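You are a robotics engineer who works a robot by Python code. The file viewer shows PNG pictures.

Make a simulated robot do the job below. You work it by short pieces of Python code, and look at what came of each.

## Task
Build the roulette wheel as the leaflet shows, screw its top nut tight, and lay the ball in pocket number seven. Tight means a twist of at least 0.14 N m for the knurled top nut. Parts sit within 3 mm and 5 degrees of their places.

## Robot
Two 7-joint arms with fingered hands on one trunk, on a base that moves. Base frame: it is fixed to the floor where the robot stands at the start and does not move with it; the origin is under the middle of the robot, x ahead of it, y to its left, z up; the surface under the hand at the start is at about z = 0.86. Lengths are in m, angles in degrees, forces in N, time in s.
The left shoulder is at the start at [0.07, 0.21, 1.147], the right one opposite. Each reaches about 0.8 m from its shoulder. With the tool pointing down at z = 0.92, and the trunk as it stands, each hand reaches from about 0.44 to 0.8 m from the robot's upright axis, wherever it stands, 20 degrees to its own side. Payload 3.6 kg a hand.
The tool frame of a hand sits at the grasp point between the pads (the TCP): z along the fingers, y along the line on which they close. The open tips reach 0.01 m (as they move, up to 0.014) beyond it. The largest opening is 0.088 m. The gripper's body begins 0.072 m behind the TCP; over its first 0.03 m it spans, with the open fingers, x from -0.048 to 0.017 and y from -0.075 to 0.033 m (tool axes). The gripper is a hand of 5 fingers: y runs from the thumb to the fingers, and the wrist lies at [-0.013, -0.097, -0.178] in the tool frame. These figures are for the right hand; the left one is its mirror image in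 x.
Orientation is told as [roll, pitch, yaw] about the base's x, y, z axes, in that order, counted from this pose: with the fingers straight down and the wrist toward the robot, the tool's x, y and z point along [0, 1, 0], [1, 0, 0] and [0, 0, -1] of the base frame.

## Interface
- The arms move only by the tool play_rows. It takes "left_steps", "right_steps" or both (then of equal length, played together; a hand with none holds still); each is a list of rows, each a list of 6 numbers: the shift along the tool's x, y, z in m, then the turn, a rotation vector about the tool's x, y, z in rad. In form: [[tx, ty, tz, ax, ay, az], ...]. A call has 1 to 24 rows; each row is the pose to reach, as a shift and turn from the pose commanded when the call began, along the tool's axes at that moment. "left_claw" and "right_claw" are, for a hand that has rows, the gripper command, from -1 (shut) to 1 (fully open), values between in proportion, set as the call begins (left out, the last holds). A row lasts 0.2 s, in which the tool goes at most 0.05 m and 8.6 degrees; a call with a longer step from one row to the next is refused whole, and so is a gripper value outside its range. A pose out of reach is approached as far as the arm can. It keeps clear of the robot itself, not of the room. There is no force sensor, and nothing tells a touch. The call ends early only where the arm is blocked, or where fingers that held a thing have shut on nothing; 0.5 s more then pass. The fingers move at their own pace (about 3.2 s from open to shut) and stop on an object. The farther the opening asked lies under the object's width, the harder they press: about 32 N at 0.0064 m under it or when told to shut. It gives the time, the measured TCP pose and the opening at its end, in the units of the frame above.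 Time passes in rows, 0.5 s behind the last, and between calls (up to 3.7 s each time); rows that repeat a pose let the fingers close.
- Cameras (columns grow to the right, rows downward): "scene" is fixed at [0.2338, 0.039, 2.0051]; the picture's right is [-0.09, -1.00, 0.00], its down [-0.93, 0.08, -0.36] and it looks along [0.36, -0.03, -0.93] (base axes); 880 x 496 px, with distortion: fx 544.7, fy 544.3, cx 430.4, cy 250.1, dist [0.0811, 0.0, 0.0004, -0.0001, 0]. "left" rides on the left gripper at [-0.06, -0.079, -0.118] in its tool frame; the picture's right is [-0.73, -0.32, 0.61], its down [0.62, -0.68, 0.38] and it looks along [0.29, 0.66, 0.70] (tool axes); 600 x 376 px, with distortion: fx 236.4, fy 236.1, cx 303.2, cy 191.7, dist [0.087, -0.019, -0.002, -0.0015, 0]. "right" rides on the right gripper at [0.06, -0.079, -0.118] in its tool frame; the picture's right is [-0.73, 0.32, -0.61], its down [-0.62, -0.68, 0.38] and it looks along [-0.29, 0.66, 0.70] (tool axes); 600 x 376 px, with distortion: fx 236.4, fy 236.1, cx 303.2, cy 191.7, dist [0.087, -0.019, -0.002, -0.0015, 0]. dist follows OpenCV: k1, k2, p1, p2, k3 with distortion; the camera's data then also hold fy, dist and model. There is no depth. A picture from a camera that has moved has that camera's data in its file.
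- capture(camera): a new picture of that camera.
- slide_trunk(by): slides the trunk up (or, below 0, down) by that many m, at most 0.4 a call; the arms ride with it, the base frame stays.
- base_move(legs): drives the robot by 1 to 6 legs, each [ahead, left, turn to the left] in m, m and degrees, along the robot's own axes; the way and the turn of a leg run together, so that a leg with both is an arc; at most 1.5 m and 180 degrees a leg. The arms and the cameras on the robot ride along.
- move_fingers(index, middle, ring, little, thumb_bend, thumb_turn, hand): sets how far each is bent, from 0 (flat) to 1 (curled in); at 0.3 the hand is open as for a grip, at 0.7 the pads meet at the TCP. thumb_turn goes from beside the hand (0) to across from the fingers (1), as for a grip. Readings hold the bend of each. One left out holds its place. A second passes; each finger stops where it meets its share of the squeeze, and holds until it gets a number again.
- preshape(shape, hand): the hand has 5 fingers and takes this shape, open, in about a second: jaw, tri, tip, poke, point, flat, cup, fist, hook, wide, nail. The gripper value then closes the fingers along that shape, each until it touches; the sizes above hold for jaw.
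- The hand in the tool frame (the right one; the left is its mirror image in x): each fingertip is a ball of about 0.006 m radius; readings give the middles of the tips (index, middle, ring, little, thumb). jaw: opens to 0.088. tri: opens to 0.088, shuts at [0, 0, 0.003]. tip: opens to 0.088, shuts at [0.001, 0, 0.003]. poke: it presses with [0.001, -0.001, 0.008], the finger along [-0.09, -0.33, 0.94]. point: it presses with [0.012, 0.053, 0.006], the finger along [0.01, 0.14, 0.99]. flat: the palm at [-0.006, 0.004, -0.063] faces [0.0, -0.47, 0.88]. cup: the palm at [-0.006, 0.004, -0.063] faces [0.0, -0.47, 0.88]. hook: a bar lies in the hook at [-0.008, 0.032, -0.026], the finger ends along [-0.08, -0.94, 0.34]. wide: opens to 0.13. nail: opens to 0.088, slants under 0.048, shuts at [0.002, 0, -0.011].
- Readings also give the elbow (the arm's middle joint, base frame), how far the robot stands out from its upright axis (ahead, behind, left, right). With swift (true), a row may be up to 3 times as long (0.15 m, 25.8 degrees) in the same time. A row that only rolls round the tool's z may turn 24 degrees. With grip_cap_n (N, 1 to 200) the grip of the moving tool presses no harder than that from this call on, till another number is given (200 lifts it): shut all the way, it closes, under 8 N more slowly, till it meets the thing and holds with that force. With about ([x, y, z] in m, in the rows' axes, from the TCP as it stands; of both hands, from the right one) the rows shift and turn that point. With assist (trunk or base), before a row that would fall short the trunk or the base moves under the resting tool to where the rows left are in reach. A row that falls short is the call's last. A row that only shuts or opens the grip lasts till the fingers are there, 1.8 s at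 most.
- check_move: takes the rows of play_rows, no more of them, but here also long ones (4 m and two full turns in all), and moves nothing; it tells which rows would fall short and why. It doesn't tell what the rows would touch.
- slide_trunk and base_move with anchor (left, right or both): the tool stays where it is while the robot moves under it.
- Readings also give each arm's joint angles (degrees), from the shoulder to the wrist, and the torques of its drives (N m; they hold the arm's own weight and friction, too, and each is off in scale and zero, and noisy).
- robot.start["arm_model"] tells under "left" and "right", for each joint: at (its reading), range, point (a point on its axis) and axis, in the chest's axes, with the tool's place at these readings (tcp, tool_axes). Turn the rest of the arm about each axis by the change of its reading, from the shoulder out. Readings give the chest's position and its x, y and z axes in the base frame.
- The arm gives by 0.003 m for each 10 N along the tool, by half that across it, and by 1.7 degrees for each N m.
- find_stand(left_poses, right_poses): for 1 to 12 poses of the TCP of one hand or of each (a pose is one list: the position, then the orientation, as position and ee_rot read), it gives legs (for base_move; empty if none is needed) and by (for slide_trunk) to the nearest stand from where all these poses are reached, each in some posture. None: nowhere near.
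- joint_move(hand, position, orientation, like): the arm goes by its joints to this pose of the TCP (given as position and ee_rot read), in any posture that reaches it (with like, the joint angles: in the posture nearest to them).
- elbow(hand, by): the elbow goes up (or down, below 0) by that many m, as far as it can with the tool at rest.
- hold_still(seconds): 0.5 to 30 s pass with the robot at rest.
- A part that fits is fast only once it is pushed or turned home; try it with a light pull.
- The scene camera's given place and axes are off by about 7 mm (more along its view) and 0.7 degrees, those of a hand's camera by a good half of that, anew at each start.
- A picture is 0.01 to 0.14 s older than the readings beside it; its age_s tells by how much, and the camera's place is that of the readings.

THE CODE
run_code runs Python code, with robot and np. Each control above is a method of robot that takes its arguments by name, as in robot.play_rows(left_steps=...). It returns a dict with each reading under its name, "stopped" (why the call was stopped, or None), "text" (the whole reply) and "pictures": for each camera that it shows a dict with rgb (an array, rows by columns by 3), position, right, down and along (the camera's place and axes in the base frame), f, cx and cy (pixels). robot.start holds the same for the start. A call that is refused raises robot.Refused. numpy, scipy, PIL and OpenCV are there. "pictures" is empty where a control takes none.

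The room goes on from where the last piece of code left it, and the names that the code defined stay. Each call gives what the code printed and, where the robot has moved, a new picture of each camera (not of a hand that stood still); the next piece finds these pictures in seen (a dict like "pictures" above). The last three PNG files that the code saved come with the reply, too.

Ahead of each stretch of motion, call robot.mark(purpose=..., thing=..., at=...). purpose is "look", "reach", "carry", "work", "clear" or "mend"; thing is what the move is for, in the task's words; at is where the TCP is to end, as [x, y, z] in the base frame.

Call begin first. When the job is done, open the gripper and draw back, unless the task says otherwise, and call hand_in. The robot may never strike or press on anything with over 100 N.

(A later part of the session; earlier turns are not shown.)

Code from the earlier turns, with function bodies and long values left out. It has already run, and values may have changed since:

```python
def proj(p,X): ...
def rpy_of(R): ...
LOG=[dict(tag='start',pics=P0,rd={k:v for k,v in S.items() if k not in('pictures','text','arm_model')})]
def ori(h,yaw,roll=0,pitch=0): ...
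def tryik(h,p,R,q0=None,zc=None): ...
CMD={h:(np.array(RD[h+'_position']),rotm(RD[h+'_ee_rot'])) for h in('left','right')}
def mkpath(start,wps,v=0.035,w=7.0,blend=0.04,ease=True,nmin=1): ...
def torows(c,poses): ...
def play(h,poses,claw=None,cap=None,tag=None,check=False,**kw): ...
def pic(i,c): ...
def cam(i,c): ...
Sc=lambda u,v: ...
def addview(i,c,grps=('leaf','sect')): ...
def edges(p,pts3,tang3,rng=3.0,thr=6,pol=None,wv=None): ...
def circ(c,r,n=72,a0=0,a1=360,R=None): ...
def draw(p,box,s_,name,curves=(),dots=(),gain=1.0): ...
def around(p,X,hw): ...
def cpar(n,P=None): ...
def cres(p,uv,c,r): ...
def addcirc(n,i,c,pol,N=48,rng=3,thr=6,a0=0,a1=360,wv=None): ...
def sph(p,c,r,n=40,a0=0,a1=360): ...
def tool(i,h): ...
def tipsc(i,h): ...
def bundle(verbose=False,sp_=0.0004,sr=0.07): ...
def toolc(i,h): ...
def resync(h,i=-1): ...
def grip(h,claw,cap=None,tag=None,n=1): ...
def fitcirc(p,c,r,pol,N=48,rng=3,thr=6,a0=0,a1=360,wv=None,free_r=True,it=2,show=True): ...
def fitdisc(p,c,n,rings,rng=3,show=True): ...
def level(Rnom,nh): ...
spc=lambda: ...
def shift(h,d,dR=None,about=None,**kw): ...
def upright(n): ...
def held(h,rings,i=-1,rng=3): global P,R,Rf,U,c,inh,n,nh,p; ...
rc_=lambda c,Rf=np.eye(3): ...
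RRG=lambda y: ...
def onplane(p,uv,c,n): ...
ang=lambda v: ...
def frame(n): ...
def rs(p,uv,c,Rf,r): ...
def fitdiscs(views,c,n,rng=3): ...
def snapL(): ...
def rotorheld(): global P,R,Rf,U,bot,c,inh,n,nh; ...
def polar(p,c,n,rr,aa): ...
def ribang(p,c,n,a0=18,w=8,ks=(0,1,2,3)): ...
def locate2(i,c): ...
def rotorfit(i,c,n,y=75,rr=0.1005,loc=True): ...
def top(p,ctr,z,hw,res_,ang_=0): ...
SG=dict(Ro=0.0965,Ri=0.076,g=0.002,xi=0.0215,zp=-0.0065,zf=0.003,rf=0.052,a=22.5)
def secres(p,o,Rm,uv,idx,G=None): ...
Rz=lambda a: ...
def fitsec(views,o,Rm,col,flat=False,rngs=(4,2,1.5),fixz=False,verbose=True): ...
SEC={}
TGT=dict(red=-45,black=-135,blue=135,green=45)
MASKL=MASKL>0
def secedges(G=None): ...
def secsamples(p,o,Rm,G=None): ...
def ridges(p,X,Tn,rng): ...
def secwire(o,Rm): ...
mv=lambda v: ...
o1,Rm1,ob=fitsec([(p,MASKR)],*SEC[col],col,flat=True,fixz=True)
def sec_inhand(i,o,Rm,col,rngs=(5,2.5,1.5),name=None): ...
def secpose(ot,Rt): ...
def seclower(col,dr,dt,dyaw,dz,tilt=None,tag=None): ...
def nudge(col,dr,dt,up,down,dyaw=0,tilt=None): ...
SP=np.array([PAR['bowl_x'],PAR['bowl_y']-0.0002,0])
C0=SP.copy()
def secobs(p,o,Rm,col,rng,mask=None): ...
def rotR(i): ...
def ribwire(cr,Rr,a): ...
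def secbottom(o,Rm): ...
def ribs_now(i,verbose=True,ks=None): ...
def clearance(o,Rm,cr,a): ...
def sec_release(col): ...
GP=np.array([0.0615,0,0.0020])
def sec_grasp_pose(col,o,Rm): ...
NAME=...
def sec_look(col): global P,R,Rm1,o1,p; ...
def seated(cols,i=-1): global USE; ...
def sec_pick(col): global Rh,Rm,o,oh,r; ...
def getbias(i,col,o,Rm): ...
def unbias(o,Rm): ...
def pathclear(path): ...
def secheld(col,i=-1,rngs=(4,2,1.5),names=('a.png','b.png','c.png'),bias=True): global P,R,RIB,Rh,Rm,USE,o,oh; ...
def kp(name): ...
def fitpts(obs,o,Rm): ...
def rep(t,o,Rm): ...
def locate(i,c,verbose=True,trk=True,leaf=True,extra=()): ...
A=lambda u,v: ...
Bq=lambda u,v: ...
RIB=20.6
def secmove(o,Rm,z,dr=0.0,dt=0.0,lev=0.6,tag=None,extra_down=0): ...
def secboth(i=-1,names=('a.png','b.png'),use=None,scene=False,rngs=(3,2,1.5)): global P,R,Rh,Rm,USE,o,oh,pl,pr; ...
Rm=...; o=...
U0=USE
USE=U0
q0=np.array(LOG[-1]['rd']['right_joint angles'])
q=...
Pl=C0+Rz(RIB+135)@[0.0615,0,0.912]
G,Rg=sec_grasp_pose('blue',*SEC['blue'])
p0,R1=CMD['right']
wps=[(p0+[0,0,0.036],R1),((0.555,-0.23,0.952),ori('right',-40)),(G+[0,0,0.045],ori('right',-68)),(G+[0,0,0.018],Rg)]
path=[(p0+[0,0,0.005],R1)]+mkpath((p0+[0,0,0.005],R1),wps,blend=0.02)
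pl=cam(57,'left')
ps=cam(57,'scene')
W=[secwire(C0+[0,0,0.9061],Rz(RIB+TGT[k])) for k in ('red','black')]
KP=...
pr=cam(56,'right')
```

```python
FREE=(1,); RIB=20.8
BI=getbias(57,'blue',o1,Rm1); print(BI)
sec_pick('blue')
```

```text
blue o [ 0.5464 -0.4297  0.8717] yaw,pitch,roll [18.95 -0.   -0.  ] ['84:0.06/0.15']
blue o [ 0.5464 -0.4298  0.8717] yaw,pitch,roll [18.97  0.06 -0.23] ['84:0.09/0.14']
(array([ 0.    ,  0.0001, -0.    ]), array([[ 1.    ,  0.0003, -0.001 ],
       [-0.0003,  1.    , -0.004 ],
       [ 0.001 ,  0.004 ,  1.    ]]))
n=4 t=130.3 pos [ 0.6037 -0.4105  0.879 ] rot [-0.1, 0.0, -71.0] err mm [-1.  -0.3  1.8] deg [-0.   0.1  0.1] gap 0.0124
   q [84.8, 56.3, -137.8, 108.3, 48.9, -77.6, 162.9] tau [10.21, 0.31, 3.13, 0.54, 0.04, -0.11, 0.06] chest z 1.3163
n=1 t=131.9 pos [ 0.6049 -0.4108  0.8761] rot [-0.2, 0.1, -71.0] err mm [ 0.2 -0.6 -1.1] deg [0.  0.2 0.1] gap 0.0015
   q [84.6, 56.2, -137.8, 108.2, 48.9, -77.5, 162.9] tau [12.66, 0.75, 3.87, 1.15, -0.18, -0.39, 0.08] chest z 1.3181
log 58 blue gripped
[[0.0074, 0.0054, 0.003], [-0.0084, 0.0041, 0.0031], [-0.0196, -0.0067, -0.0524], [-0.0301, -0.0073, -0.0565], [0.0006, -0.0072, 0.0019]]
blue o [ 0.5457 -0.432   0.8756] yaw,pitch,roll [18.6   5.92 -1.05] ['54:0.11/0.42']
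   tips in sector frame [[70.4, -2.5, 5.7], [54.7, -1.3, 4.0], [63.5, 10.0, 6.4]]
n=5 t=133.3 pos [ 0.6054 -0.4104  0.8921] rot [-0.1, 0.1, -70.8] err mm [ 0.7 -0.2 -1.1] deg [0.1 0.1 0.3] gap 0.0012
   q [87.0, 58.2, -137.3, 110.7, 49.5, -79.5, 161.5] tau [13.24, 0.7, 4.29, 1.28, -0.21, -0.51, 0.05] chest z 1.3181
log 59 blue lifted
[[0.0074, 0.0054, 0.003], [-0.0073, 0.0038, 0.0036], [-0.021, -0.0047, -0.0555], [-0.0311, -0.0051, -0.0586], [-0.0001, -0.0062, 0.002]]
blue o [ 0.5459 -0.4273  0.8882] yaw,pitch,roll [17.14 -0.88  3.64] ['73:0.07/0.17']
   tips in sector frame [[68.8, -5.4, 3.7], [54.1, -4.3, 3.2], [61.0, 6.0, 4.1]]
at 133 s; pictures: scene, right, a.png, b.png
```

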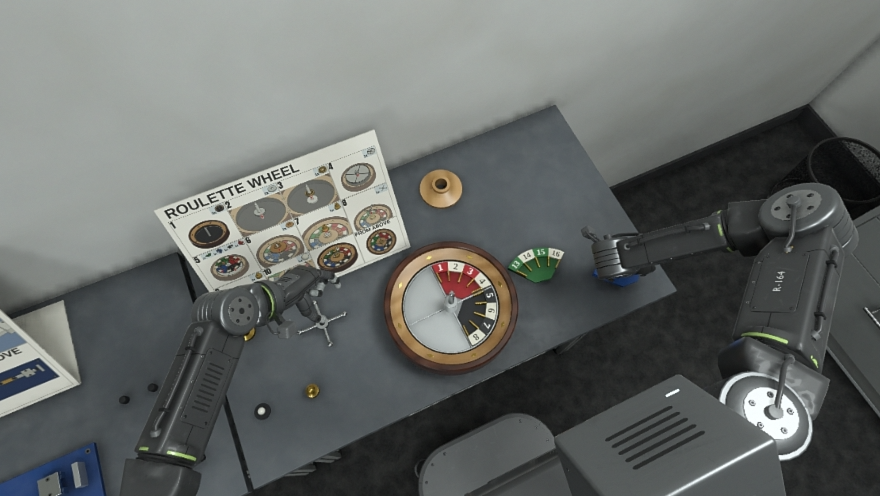

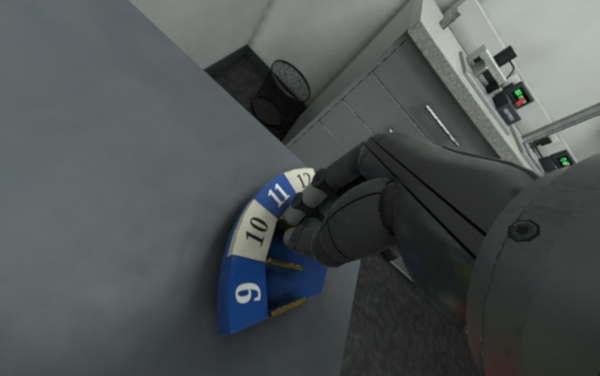

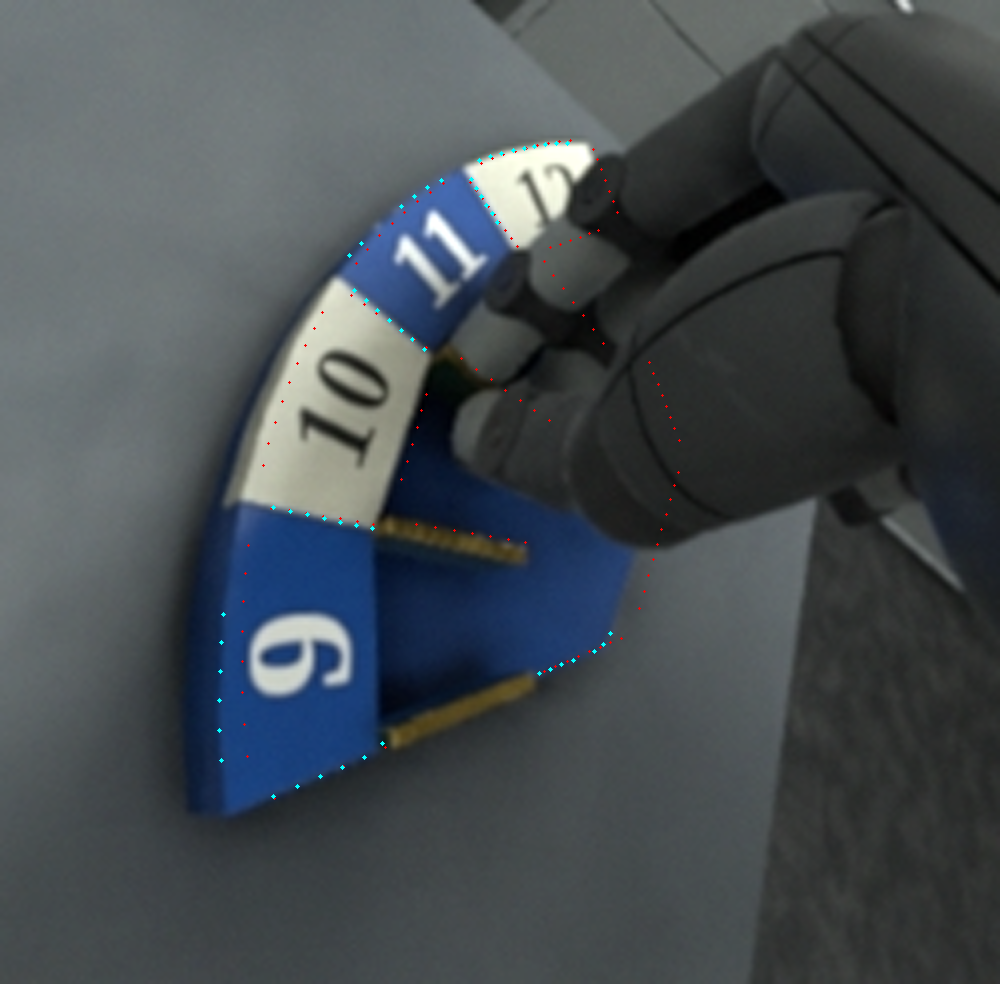

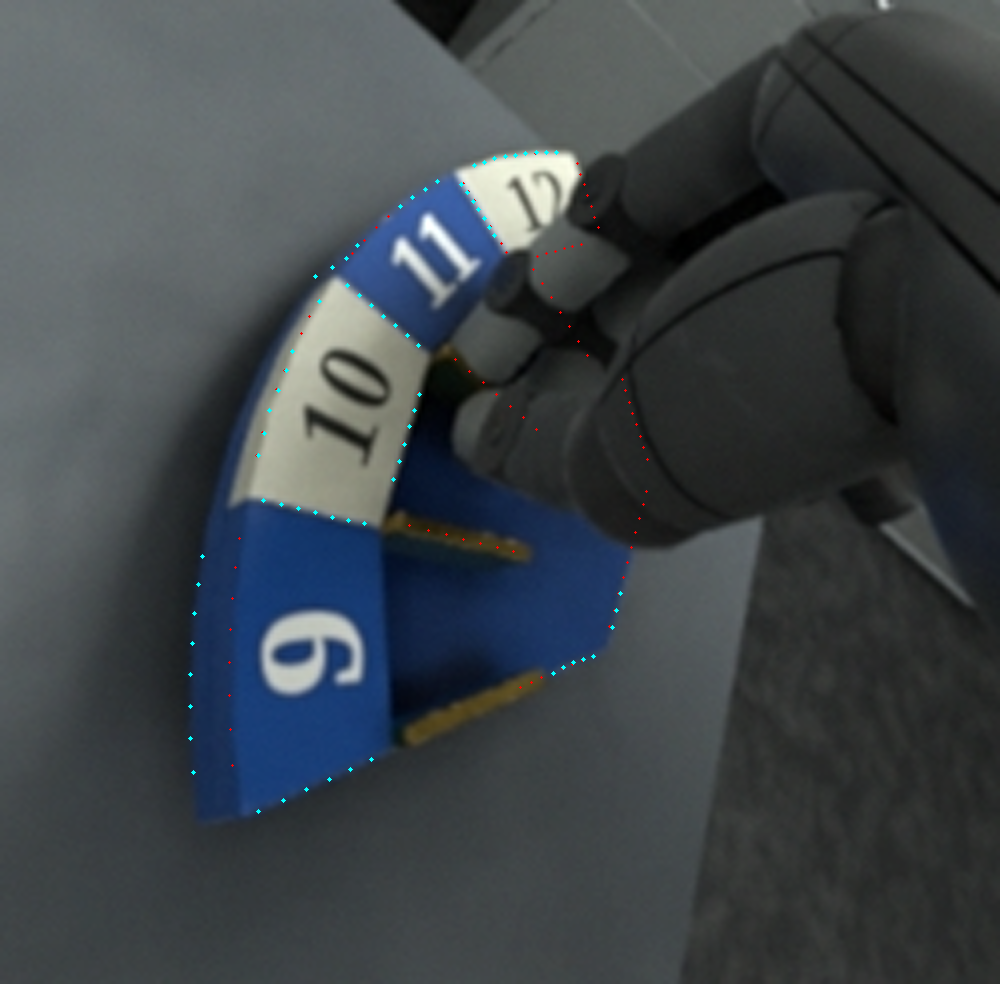

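```python
def secwp(xy,z,yaw):
    Rt=Rz(yaw); return secpose(np.r_[xy,z]-Rt@[0.0615,0,0],Rt)
yt=RIB+TGT['blue']; Rt=Rz(yt)
fin=secpose(C0+[0,0,0.921]+Rt@[0.001,0,0],Rt)
p0,R1=CMD['right']
wps=[secwp((0.595,-0.40),0.925,26),secwp((0.525,-0.25),0.96,80),secwp((0.465,-0.075),0.96,138),secpose(C0+[0,0,0.955]+Rt@[0.004,0,0],Rt),fin]
path=mkpath(CMD['right'],wps,v=0.026,w=6.5,blend=0.03); print(len(path), pathclear(path))
q=np.array(LOG[-1]['rd']['right_joint angles'])
for pp,RR in path:
    qq,e=tryik('right',pp,RR,q,1.317); q=np.array(qq,float); s=RR.T@(SP+[0,0,0.992]-pp); print(np.round(pp,3),np.round(rpy_of(RR)),qq,e,'spindle top in tool',np.round(s,3))
c=robot.check_move(right_steps=torows(CMD['right'],path[-24:])); print(c['text'])
```

```text
min dist to spindle 0.022, min z over bowl rim 0.945, camera-spindle 0.150
25 False
[ 0.602 -0.408  0.903] [ -0.  -1. -69.] [88, 58, -139, 113, 49, -81, 161] 0.0001 spindle top in tool [ 0.087 -0.373 -0.095]
[ 0.598 -0.403  0.919] [ -1.  -3. -64.] [96, 55, -146, 117, 49, -81, 162] 0.0001 spindle top in tool [ 0.117 -0.356 -0.092]
[ 0.591 -0.391  0.931] [ -1.  -4. -58.] [97, 55, -147, 120, 46, -81, 159] 0.0108 spindle top in tool [ 0.154 -0.327 -0.084]
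[ 0.581 -0.371  0.938] [ -1.  -4. -52.] [98, 54, -147, 123, 43, -81, 157] 0.0174 spindle top in tool [ 0.186 -0.287 -0.075]
[ 0.573 -0.353  0.942] [ -1.  -4. -45.] [98, 54, -147, 126, 40, -81, 155] 0.0213 spindle top in tool [ 0.211 -0.246 -0.069]
[ 0.565 -0.336  0.947] [ -1.  -4. -39.] [98, 52, -147, 128, 37, -81, 153] 0.0242 spindle top in tool [ 0.229 -0.203 -0.062]
[ 0.556 -0.318  0.951] [ -1.  -4. -33.] [98, 51, -147, 131, 34, -81, 150] 0.0261 spindle top in tool [ 0.24  -0.16  -0.056]
[ 0.548 -0.3    0.955] [ -1.  -4. -26.] [98, 49, -147, 133, 31, -81, 148] 0.027 spindle top in tool [ 0.244 -0.117 -0.049]
[ 0.54  -0.282  0.959] [ -1.  -4. -20.] [99, 47, -147, 135, 29, -81, 146] 0.027 spindle top in tool [ 0.242 -0.075 -0.042]
[ 0.532 -0.264  0.963] [ -1.  -4. -13.] [99, 45, -147, 137, 26, -81, 144] 0.0258 spindle top in tool [ 0.234 -0.036 -0.036]
[ 0.524 -0.246  0.965] [-1. -4. -7.] [99, 42, -147, 138, 24, -81, 143] 0.0234 spindle top in tool [ 0.219  0.    -0.031]
[ 0.517 -0.227  0.966] [-1. -4. -0.] [99, 38, -147, 139, 22, -81, 141] 0.0196 spindle top in tool [ 0.199  0.032 -0.027]
[ 0.51  -0.207  0.966] [-1. -4.  6.] [98, 34, -147, 140, 20, -81, 141] 0.0148 spindle top in tool [ 0.175  0.059 -0.025]
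[ 0.504 -0.188  0.966] [-1. -4. 12.] [98, 30, -147, 140, 18, -81, 140] 0.0091 spindle top in tool [ 0.147  0.08  -0.023]
[ 0.497 -0.168  0.966] [-1. -4. 19.] [98, 26, -147, 140, 16, -81, 138] 0.0024 spindle top in tool [ 0.117  0.096 -0.022]
[ 0.49  -0.149  0.966] [-1. -4. 25.] [93, 29, -141, 139, 13, -81, 128] 0.0002 spindle top in tool [ 0.085  0.106 -0.021]
[ 0.484 -0.13   0.966] [-1. -4. 32.] [85, 34, -132, 138, 11, -80, 114] 0.0001 spindle top in tool [ 0.053  0.111 -0.02 ]
[ 0.477 -0.11   0.966] [-1. -4. 38.] [79, 35, -125, 137, 10, -77, 104] 0.0001 spindle top in tool [ 0.021  0.109 -0.019]
[ 0.471 -0.089  0.966] [-1. -4. 45.] [76, 35, -120, 135, 11, -74, 95] 0.0 spindle top in tool [-0.011  0.1   -0.019]
[ 0.47  -0.068  0.966] [-1. -4. 51.] [73, 34, -116, 132, 13, -69, 88] 0.0 spindle top in tool [-0.036  0.083 -0.021]
[ 0.475 -0.046  0.965] [-1. -4. 57.] [72, 33, -113, 128, 16, -64, 80] 0.0 spindle top in tool [-0.052  0.058 -0.023]
[ 0.483 -0.02   0.962] [-1. -4. 63.] [72, 31, -110, 123, 20, -58, 72] 0.0 spindle top in tool [-0.062  0.026 -0.027]
[ 0.489 -0.003  0.953] [-1. -4. 68.] [70, 29, -108, 118, 23, -52, 64] 0.0 spindle top in tool [-0.065  0.003 -0.038]
[ 0.491 -0.001  0.938] [-1. -4. 68.] [66, 29, -106, 115, 22, -51, 62] 0.0 spindle top in tool [-0.064  0.001 -0.053]
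[ 0.492 -0.002  0.927] [-1. -4. 68.] [63, 29, -104, 113, 21, -51, 60] 0.0 spindle top in tool [-0.063  0.002 -0.063]
right hand would fall short: row 2, 3, 4, 5, 6, 7, 8, 9, 10, 11, 12, 13, 14 (row 2: joint 3, 6 at its end (1 is at the shoulder); short by 0.018 m and 6.0 degrees; another posture of the arm reaches the last pose; with assist the robot looks for a place from which the rows are in reach)
right fingertips at the last pose, as now bent (base frame): [[0.49, 0.005, 0.923], [0.503, -0.001, 0.924], [0.51, -0.018, 0.981], [0.519, -0.022, 0.985], [0.492, -0.008, 0.924]]
at 133 s; pictures: scene
```

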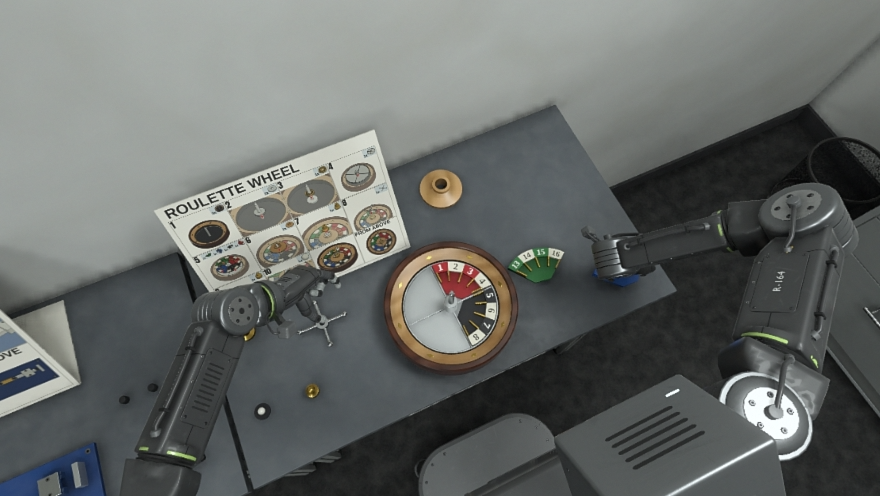

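```python
def chk(h,path,zc=1.317,every=1,q=None):
    q=np.array(LOG[-1]['rd'][h+'_joint angles']) if q is None else q
    for k,(pp,RR) in enumerate(path):
        qq,e=tryik(h,pp,RR,q,zc); q=np.array(qq,float); s=RR.T@(SP+[0,0,0.992]-pp)
        if k%every==0 or e>0.001 or k==len(path)-1: print(np.round(pp,3),np.round(rpy_of(RR)),qq,e,'spindle top in tool',np.round(s,3))
    sub=path if len(path)<=24 else [path[j] for j in np.linspace(0,len(path)-1,24).round().astype(int)]
    c=robot.check_move(**{h+'_steps':torows(CMD[h],sub)}); print(c['text'].split('\n')[0])
wps=[((0.612,-0.395,0.915),ori('right',-60)),((0.615,-0.31,0.94),ori('right',-10)),secwp((0.54,-0.21),0.958,118),secwp((0.468,-0.085),0.958,146),secpose(C0+[0,0,0.955]+Rt@[0.005,0,0],Rt),fin]
path=mkpath(CMD['right'],wps,v=0.028,w=7.2,blend=0.03); print(len(path), pathclear(path))
chk('right',path)
```

```text
min dist to spindle 0.022, min z over bowl rim 0.945, camera-spindle 0.150
26 False
[ 0.607 -0.406  0.899] [  0.   0. -68.] [85, 60, -134, 112, 47, -81, 159] 0.0001 spindle top in tool [ 0.087 -0.374 -0.093]
[ 0.609 -0.4    0.907] [  0.   0. -63.] [87, 60, -135, 114, 44, -81, 155] 0.0001 spindle top in tool [ 0.117 -0.359 -0.085]
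[ 0.611 -0.392  0.913] [  0.   0. -56.] [86, 62, -134, 116, 40, -81, 150] 0.0001 spindle top in tool [ 0.154 -0.337 -0.079]
[ 0.612 -0.38   0.919] [  0.   0. -49.] [85, 63, -132, 118, 36, -81, 145] 0.0001 spindle top in tool [ 0.184 -0.307 -0.073]
[ 0.613 -0.364  0.924] [  0.   0. -42.] [83, 63, -128, 120, 33, -81, 140] 0.0001 spindle top in tool [ 0.208 -0.273 -0.068]
[ 0.614 -0.352  0.928] [  0.   0. -35.] [78, 65, -121, 122, 28, -81, 132] 0.0001 spindle top in tool [ 0.23  -0.239 -0.064]
[ 0.614 -0.341  0.931] [  0.   0. -28.] [74, 67, -117, 123, 25, -79, 126] 0.0 spindle top in tool [ 0.246 -0.205 -0.061]
[ 0.614 -0.326  0.935] [  0.   0. -21.] [71, 67, -113, 124, 22, -78, 120] 0.0 spindle top in tool [ 0.256 -0.168 -0.057]
[ 0.611 -0.312  0.939] [  0.   0. -14.] [69, 68, -110, 126, 20, -75, 114] 0.0 spindle top in tool [ 0.261 -0.129 -0.053]
[ 0.605 -0.299  0.943] [ 0. -0. -7.] [66, 68, -107, 127, 18, -73, 108] 0.0 spindle top in tool [ 0.262 -0.089 -0.05 ]
[ 0.597 -0.286  0.946] [-0. -1. -0.] [64, 69, -105, 129, 15, -71, 103] 0.0 spindle top in tool [ 0.258 -0.048 -0.047]
[ 0.584 -0.268  0.95 ] [-0. -2.  7.] [61, 68, -103, 132, 13, -70, 99] 0.0 spindle top in tool [ 0.243 -0.005 -0.043]
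[ 0.571 -0.251  0.954] [-0. -2. 14.] [59, 68, -101, 134, 11, -69, 94] 0.0 spindle top in tool [ 0.222  0.033 -0.038]
[ 0.558 -0.234  0.959] [-1. -3. 20.] [57, 67, -100, 135, 9, -67, 89] 0.0 spindle top in tool [ 0.196  0.066 -0.032]
[ 0.544 -0.214  0.962] [-1. -3. 27.] [56, 65, -99, 137, 8, -66, 84] 0.0 spindle top in tool [ 0.163  0.092 -0.027]
[ 0.531 -0.194  0.964] [-1. -4. 33.] [55, 63, -98, 138, 8, -66, 80] 0.0 spindle top in tool [ 0.129  0.108 -0.023]
[ 0.518 -0.171  0.964] [-1. -4. 38.] [54, 60, -97, 138, 9, -66, 76] 0.0 spindle top in tool [ 0.093  0.116 -0.022]
[ 0.504 -0.148  0.964] [-1. -4. 44.] [53, 56, -96, 137, 10, -66, 73] 0.0 spindle top in tool [ 0.056  0.117 -0.021]
[ 0.491 -0.125  0.964] [-1. -4. 49.] [53, 52, -96, 136, 11, -66, 69] 0.0 spindle top in tool [ 0.02   0.113 -0.021]
[ 0.478 -0.101  0.964] [-1. -4. 54.] [54, 47, -96, 135, 12, -65, 65] 0.0 spindle top in tool [-0.014  0.103 -0.021]
[ 0.473 -0.077  0.964] [-1. -4. 59.] [55, 43, -96, 132, 15, -64, 62] 0.0 spindle top in tool [-0.04   0.083 -0.022]
[ 0.476 -0.051  0.963] [-1. -4. 62.] [56, 39, -96, 128, 18, -62, 59] 0.0 spindle top in tool [-0.053  0.057 -0.024]
[ 0.483 -0.023  0.962] [-1. -4. 65.] [58, 34, -95, 123, 22, -60, 56] 0.0 spindle top in tool [-0.062  0.027 -0.027]
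[ 0.488 -0.003  0.954] [-1. -4. 68.] [58, 31, -95, 118, 24, -56, 52] 0.0 spindle top in tool [-0.066  0.003 -0.037]
[ 0.491 -0.001  0.938] [-1. -4. 68.] [56, 31, -95, 115, 23, -55, 51] 0.0 spindle top in tool [-0.065  0.001 -0.053]
[ 0.492 -0.002  0.927] [-1. -4. 68.] [54, 30, -94, 113, 22, -54, 50] 0.0 spindle top in tool [-0.063  0.002 -0.063]
every row is in reach
at 133 s; pictures: scene
```

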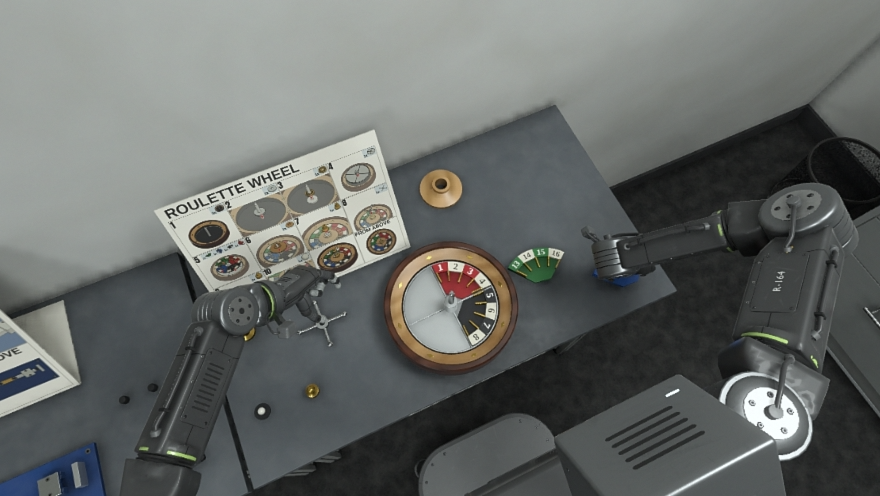

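```python
wps=[((0.612,-0.395,0.915),ori('right',-60)),((0.615,-0.31,0.94),ori('right',-10)),secwp((0.54,-0.21),0.958,118),secwp((0.464,-0.08),0.958,146),secpose(C0+[0,0,0.955]+Rt@[0.007,0,0],Rt),fin]
path=mkpath(CMD['right'],wps,v=0.03,w=7.8,blend=0.03); print(len(path), pathclear(path))
r=play('right',path,tag='blue over rotor'); snapL(); print(r['right_fingertips'])
secheld('blue')
```

```text
min dist to spindle 0.026, min z over bowl rim 0.945, camera-spindle 0.150
24 True
n=24 t=139.2 pos [ 0.4959 -0.0027  0.9243] rot [-1.1, -3.4, 67.5] err mm [ 3.9 -1.1 -3.2] deg [-0.2  0.  -0.1] gap 0.0006
   q [77.6, 24.1, -120.8, 113.4, 17.0, -45.8, 78.3] tau [16.57, 0.17, 6.11, 2.57, -0.59, 0.15, 0.04] chest z 1.3167
log 60 blue over rotor
[[0.0066, 0.0039, 0.0037], [-0.0079, 0.004, 0.0027], [-0.0209, -0.004, -0.0547], [-0.0311, -0.0051, -0.0586], [-0.001, -0.0071, 0.002]]
locate right 89 62 [-1.64 -0.19 -0.55] [0.017 0.103 0.021] res 0.13
locate left 160 17 [-0.02 -0.56  1.86] [-0.019 -0.018 -0.088] res 0.10
ribs [(28.7, 6.2)]
RIB 28.9 track [ 2.6 -0.5 -3. ]
by hand pose radial,tangential,z mm [ -2.28  -8.77 907.03] yaw,pitch,roll [-8.43  0.07  0.09]
right cam    radial,tangential,z mm [ -2.92  -7.96 906.48] yaw,pitch,roll [-6.92  0.6   2.56]
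clear rim(4,mid,1) [2.4 3.7 3.8] side4(in,out) [ -5.  -13.2] side1(in,out) [ 2.8 11.1] bottom z (4out,mid,1out,4in,1in) [903.4 906.2 909.4 906.1 907.7]
blue o [ 0.5512 -0.0276  0.9189] yaw,pitch,roll [157.03   0.81   2.46] ['67:-0.04/0.08', '48:0.04/0.16']
left+scene   radial,tangential,z mm [ -2.91  -6.88 907.02] yaw,pitch,roll [-6.87  0.81  2.46]
at 139 s; pictures: scene, right, a.png, b.png, c.png
```

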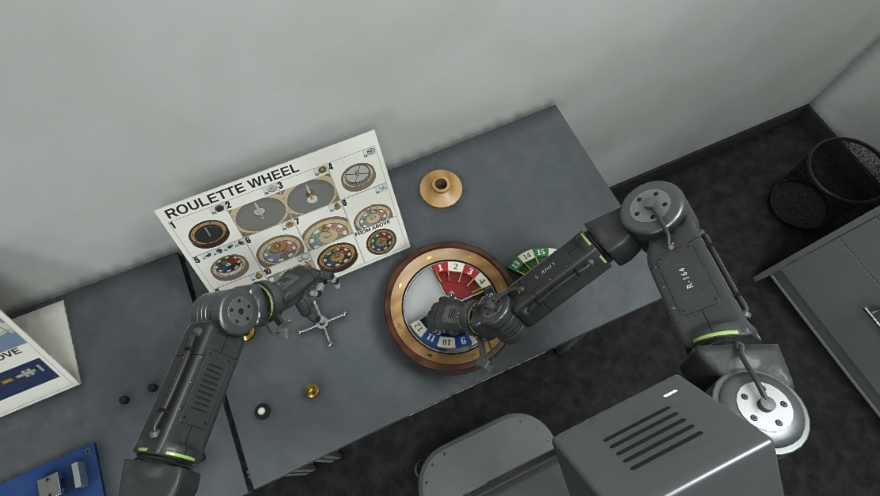

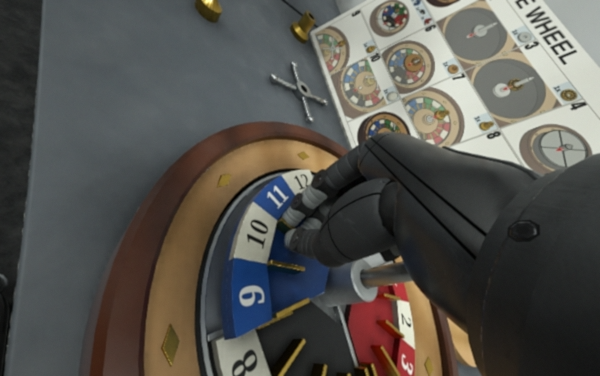

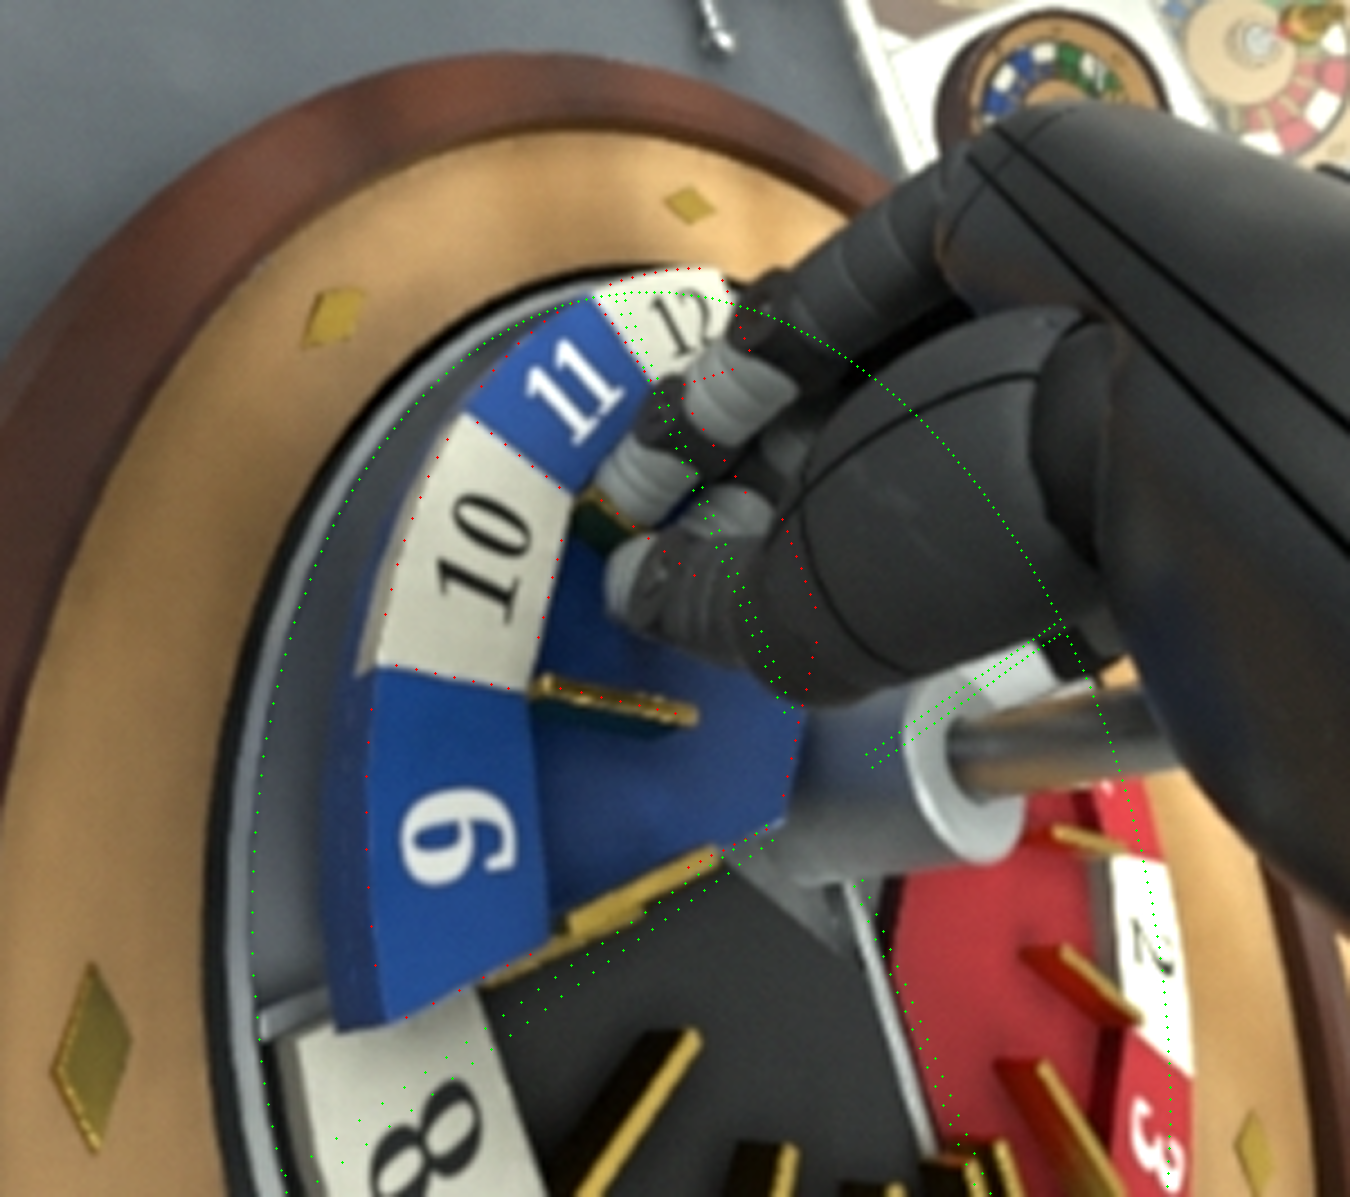

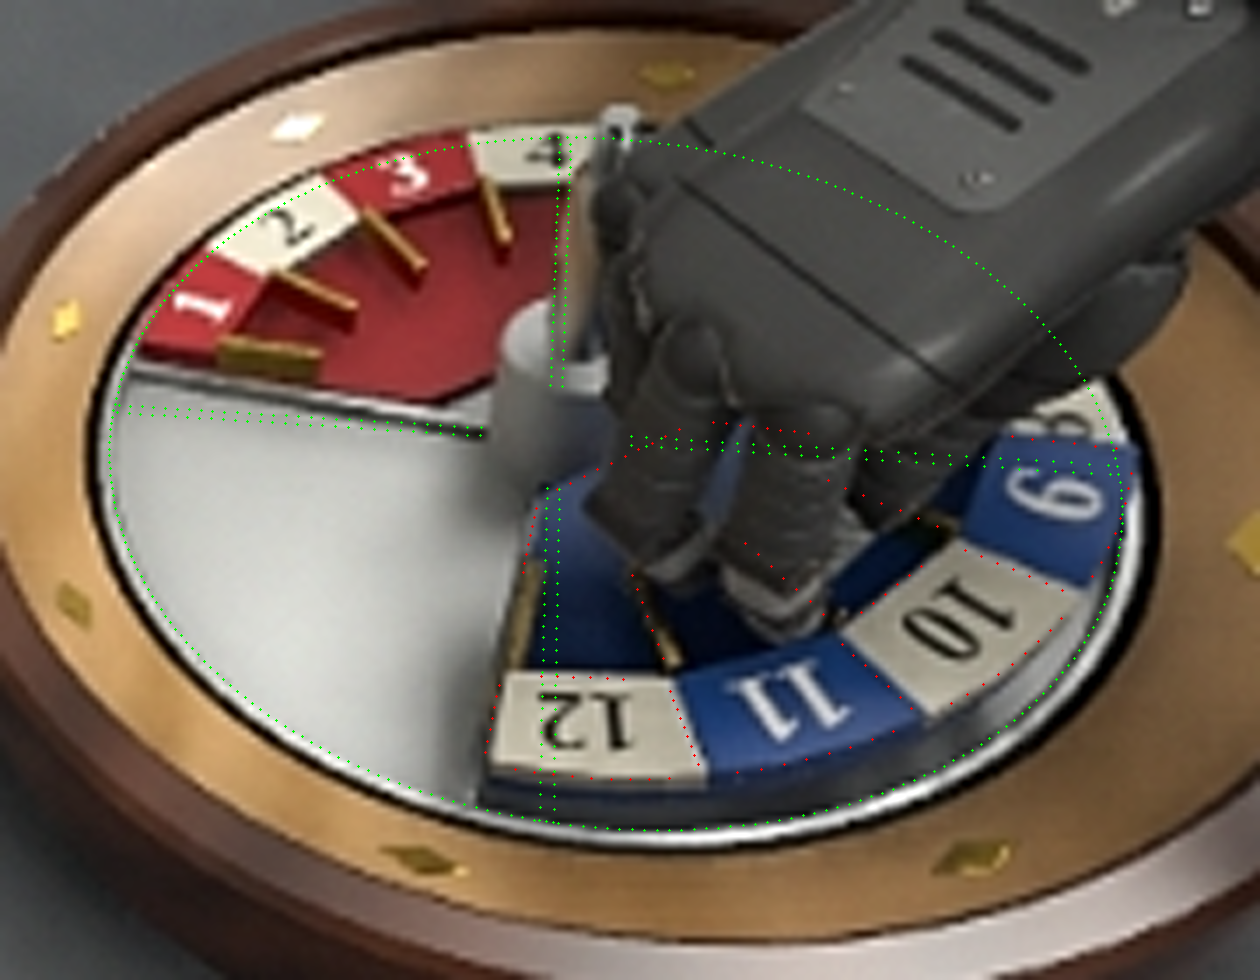

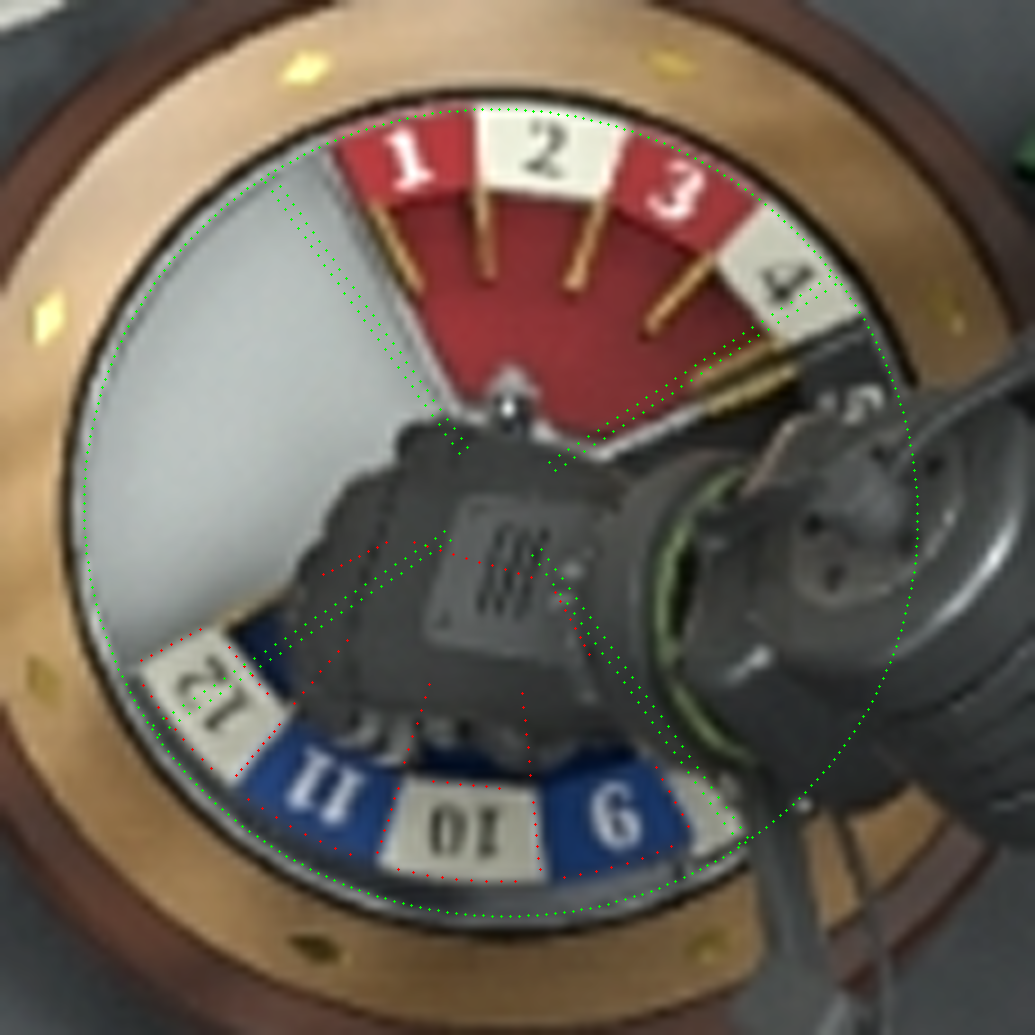

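```python
FREE=(); RIB=20.8
def ribfromred(i=-1):
    global USE
    U0=USE; USE='wbcf'; o_,R_,_=fitsec([(cam(i,'left'),MASKL),cam(i,'scene')],C0+[0,0,0.906],Rz(RIB-45),'red',rngs=(2,1.5)); USE=U0
    return ang(R_[:,0])+45
print(ribfromred())
secboth()
```

```text
red o [ 0.5491 -0.0281  0.9064] yaw,pitch,roll [-24.16   0.43   0.39] ['78:-0.01/0.12', '77:0.04/0.15']
20.844772471883704
locate right 89 62 [-1.64 -0.19 -0.55] [0.017 0.103 0.021] res 0.13
locate left 160 17 [-0.02 -0.56  1.86] [-0.019 -0.018 -0.088] res 0.10
track [ 2.6 -0.5 -3. ]
hand radial,tangential,z mm [ -2.37   0.16 906.48] yaw,pitch,roll [1.18 0.6  2.56]
blue o [ 0.551  -0.0271  0.9196] yaw,pitch,roll [157.01   0.9    2.78] ['71:0.03/0.16', '73:-0.06/0.16']
both radial,tangential,z mm [ -2.19   0.91 907.63] yaw,pitch,roll [1.21 0.9  2.78]
clear rim(4,mid,1) [2.8 3.5 3.2] side4(in,out) [-0.5  0.9] side1(in,out) [-1.2 -2.6] bottom z (4out,mid,1out,4in,1in) [904.2 907.1 910.7 907.3 909.1]
at 139 s; pictures: a.png, b.png
```

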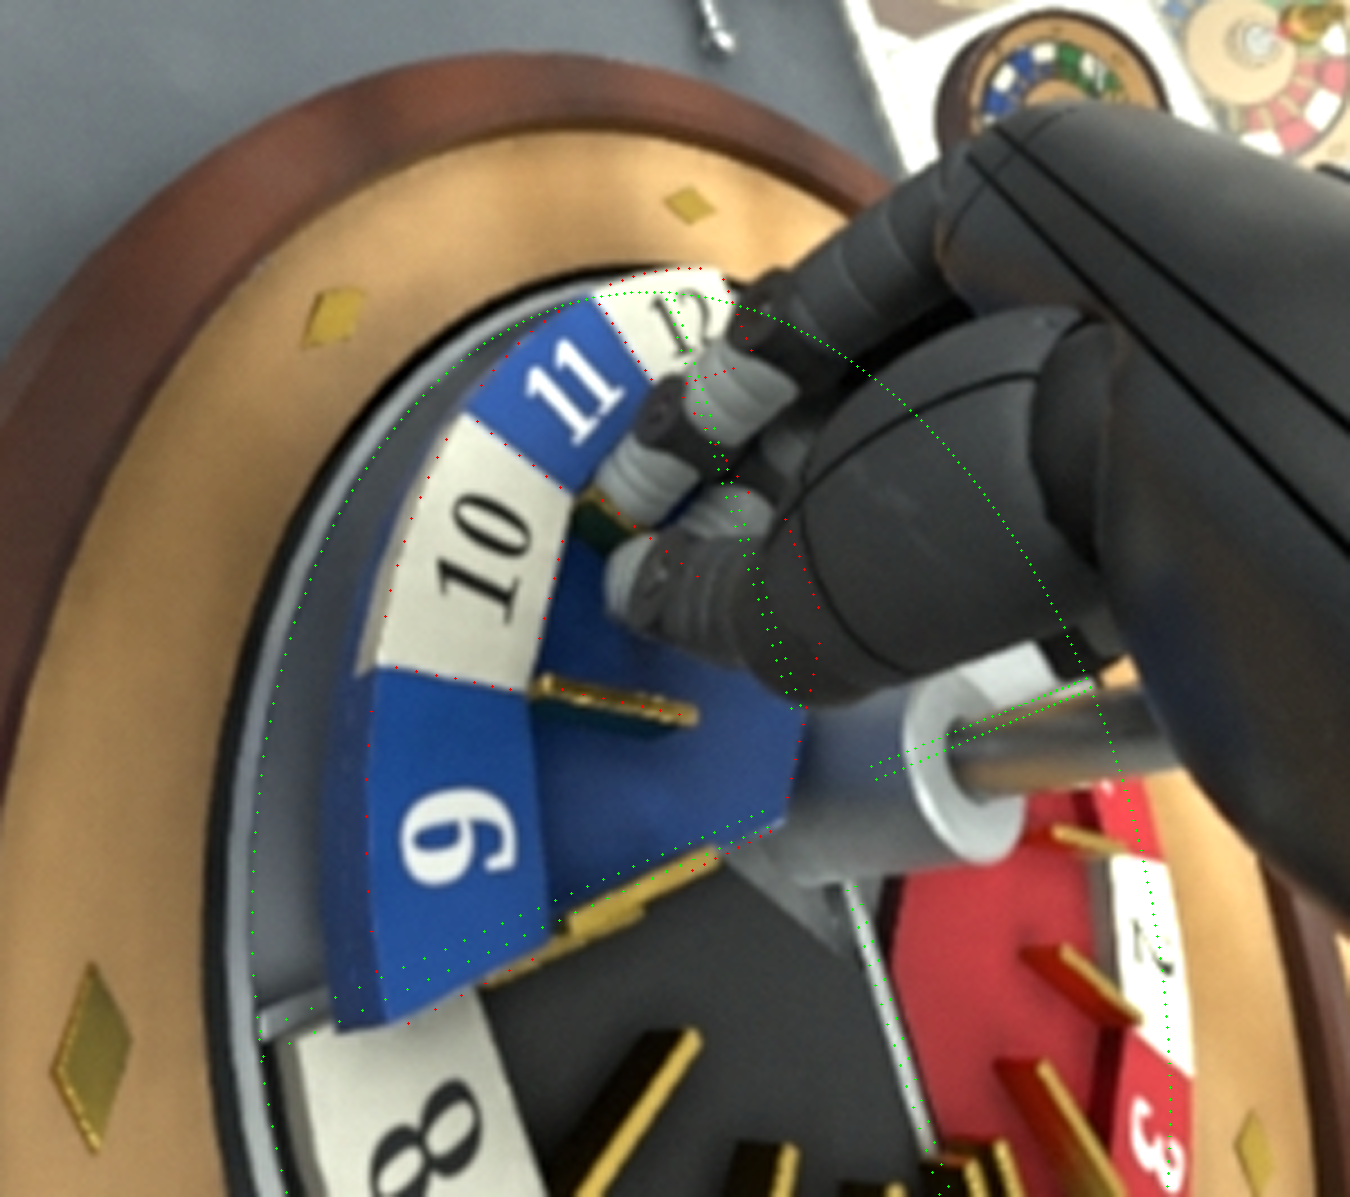

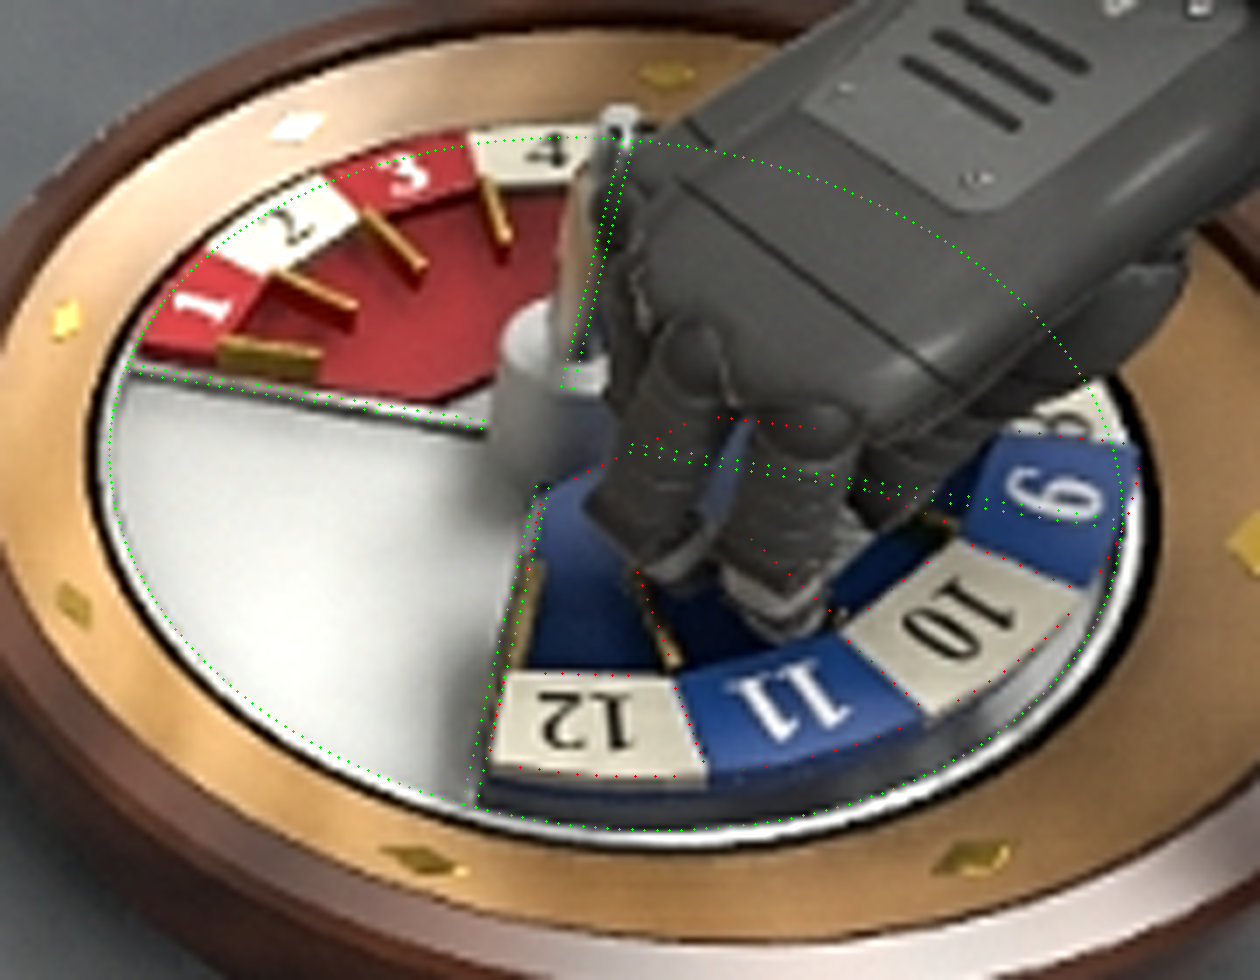

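```python
r=secmove(o,Rm,0.9035,dr=0.0005,dt=0.0,lev=0.6); print(r['right_fingertips'])
print(ribfromred()); secboth()
```

```text
move mm [-2.1  1.4 -4.1] turn [ 1.7 -0.2 -1.2]
n=4 t=140.3 pos [ 0.4919 -0.0019  0.9225] rot [-0.5, -5.0, 66.4] err mm [ 2.  -1.8 -0.9] deg [-0.2  0.1 -0. ] gap 0.0006
   q [75.3, 25.0, -119.6, 113.8, 13.6, -46.8, 80.0] tau [15.07, -0.51, 6.16, 2.39, -0.7, 0.02, 0.09] chest z 1.3166
log 61 blue moved
[[0.0066, 0.0039, 0.0037], [-0.0079, 0.004, 0.0027], [-0.0209, -0.004, -0.0547], [-0.0311, -0.0051, -0.0586], [-0.001, -0.0071, 0.002]]
red o [ 0.5486 -0.0273  0.908 ] yaw,pitch,roll [-24.67   1.37  -0.27] ['78:-0.06/0.15', '78:0.08/0.14']
20.333386890966818
locate right 77 68 [-1.12 -0.67 -0.43] [0.008 0.028 0.073] res 0.11
locate left 168 17 [-0.03 -0.61  1.88] [-0.023 -0.01  -0.084] res 0.10
track [ 1.8 -1.  -0.7]
hand radial,tangential,z mm [  1.03   0.75 905.77] yaw,pitch,roll [0.03 0.3  1.17]
blue o [ 0.5476 -0.0272  0.9172] yaw,pitch,roll [155.7    0.52   1.19] ['72:0.05/0.20', '70:-0.02/0.13']
both radial,tangential,z mm [  0.97   0.72 905.69] yaw,pitch,roll [-0.1   0.52  1.19]
clear rim(4,mid,1) [1.2 0.4 0.1] side4(in,out) [1.9 1.7] side1(in,out) [0.8 0.9] bottom z (4out,mid,1out,4in,1in) [904.2 905.4 907.  905.7 906.4]
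at 140 s; pictures: scene, a.png, b.png
```

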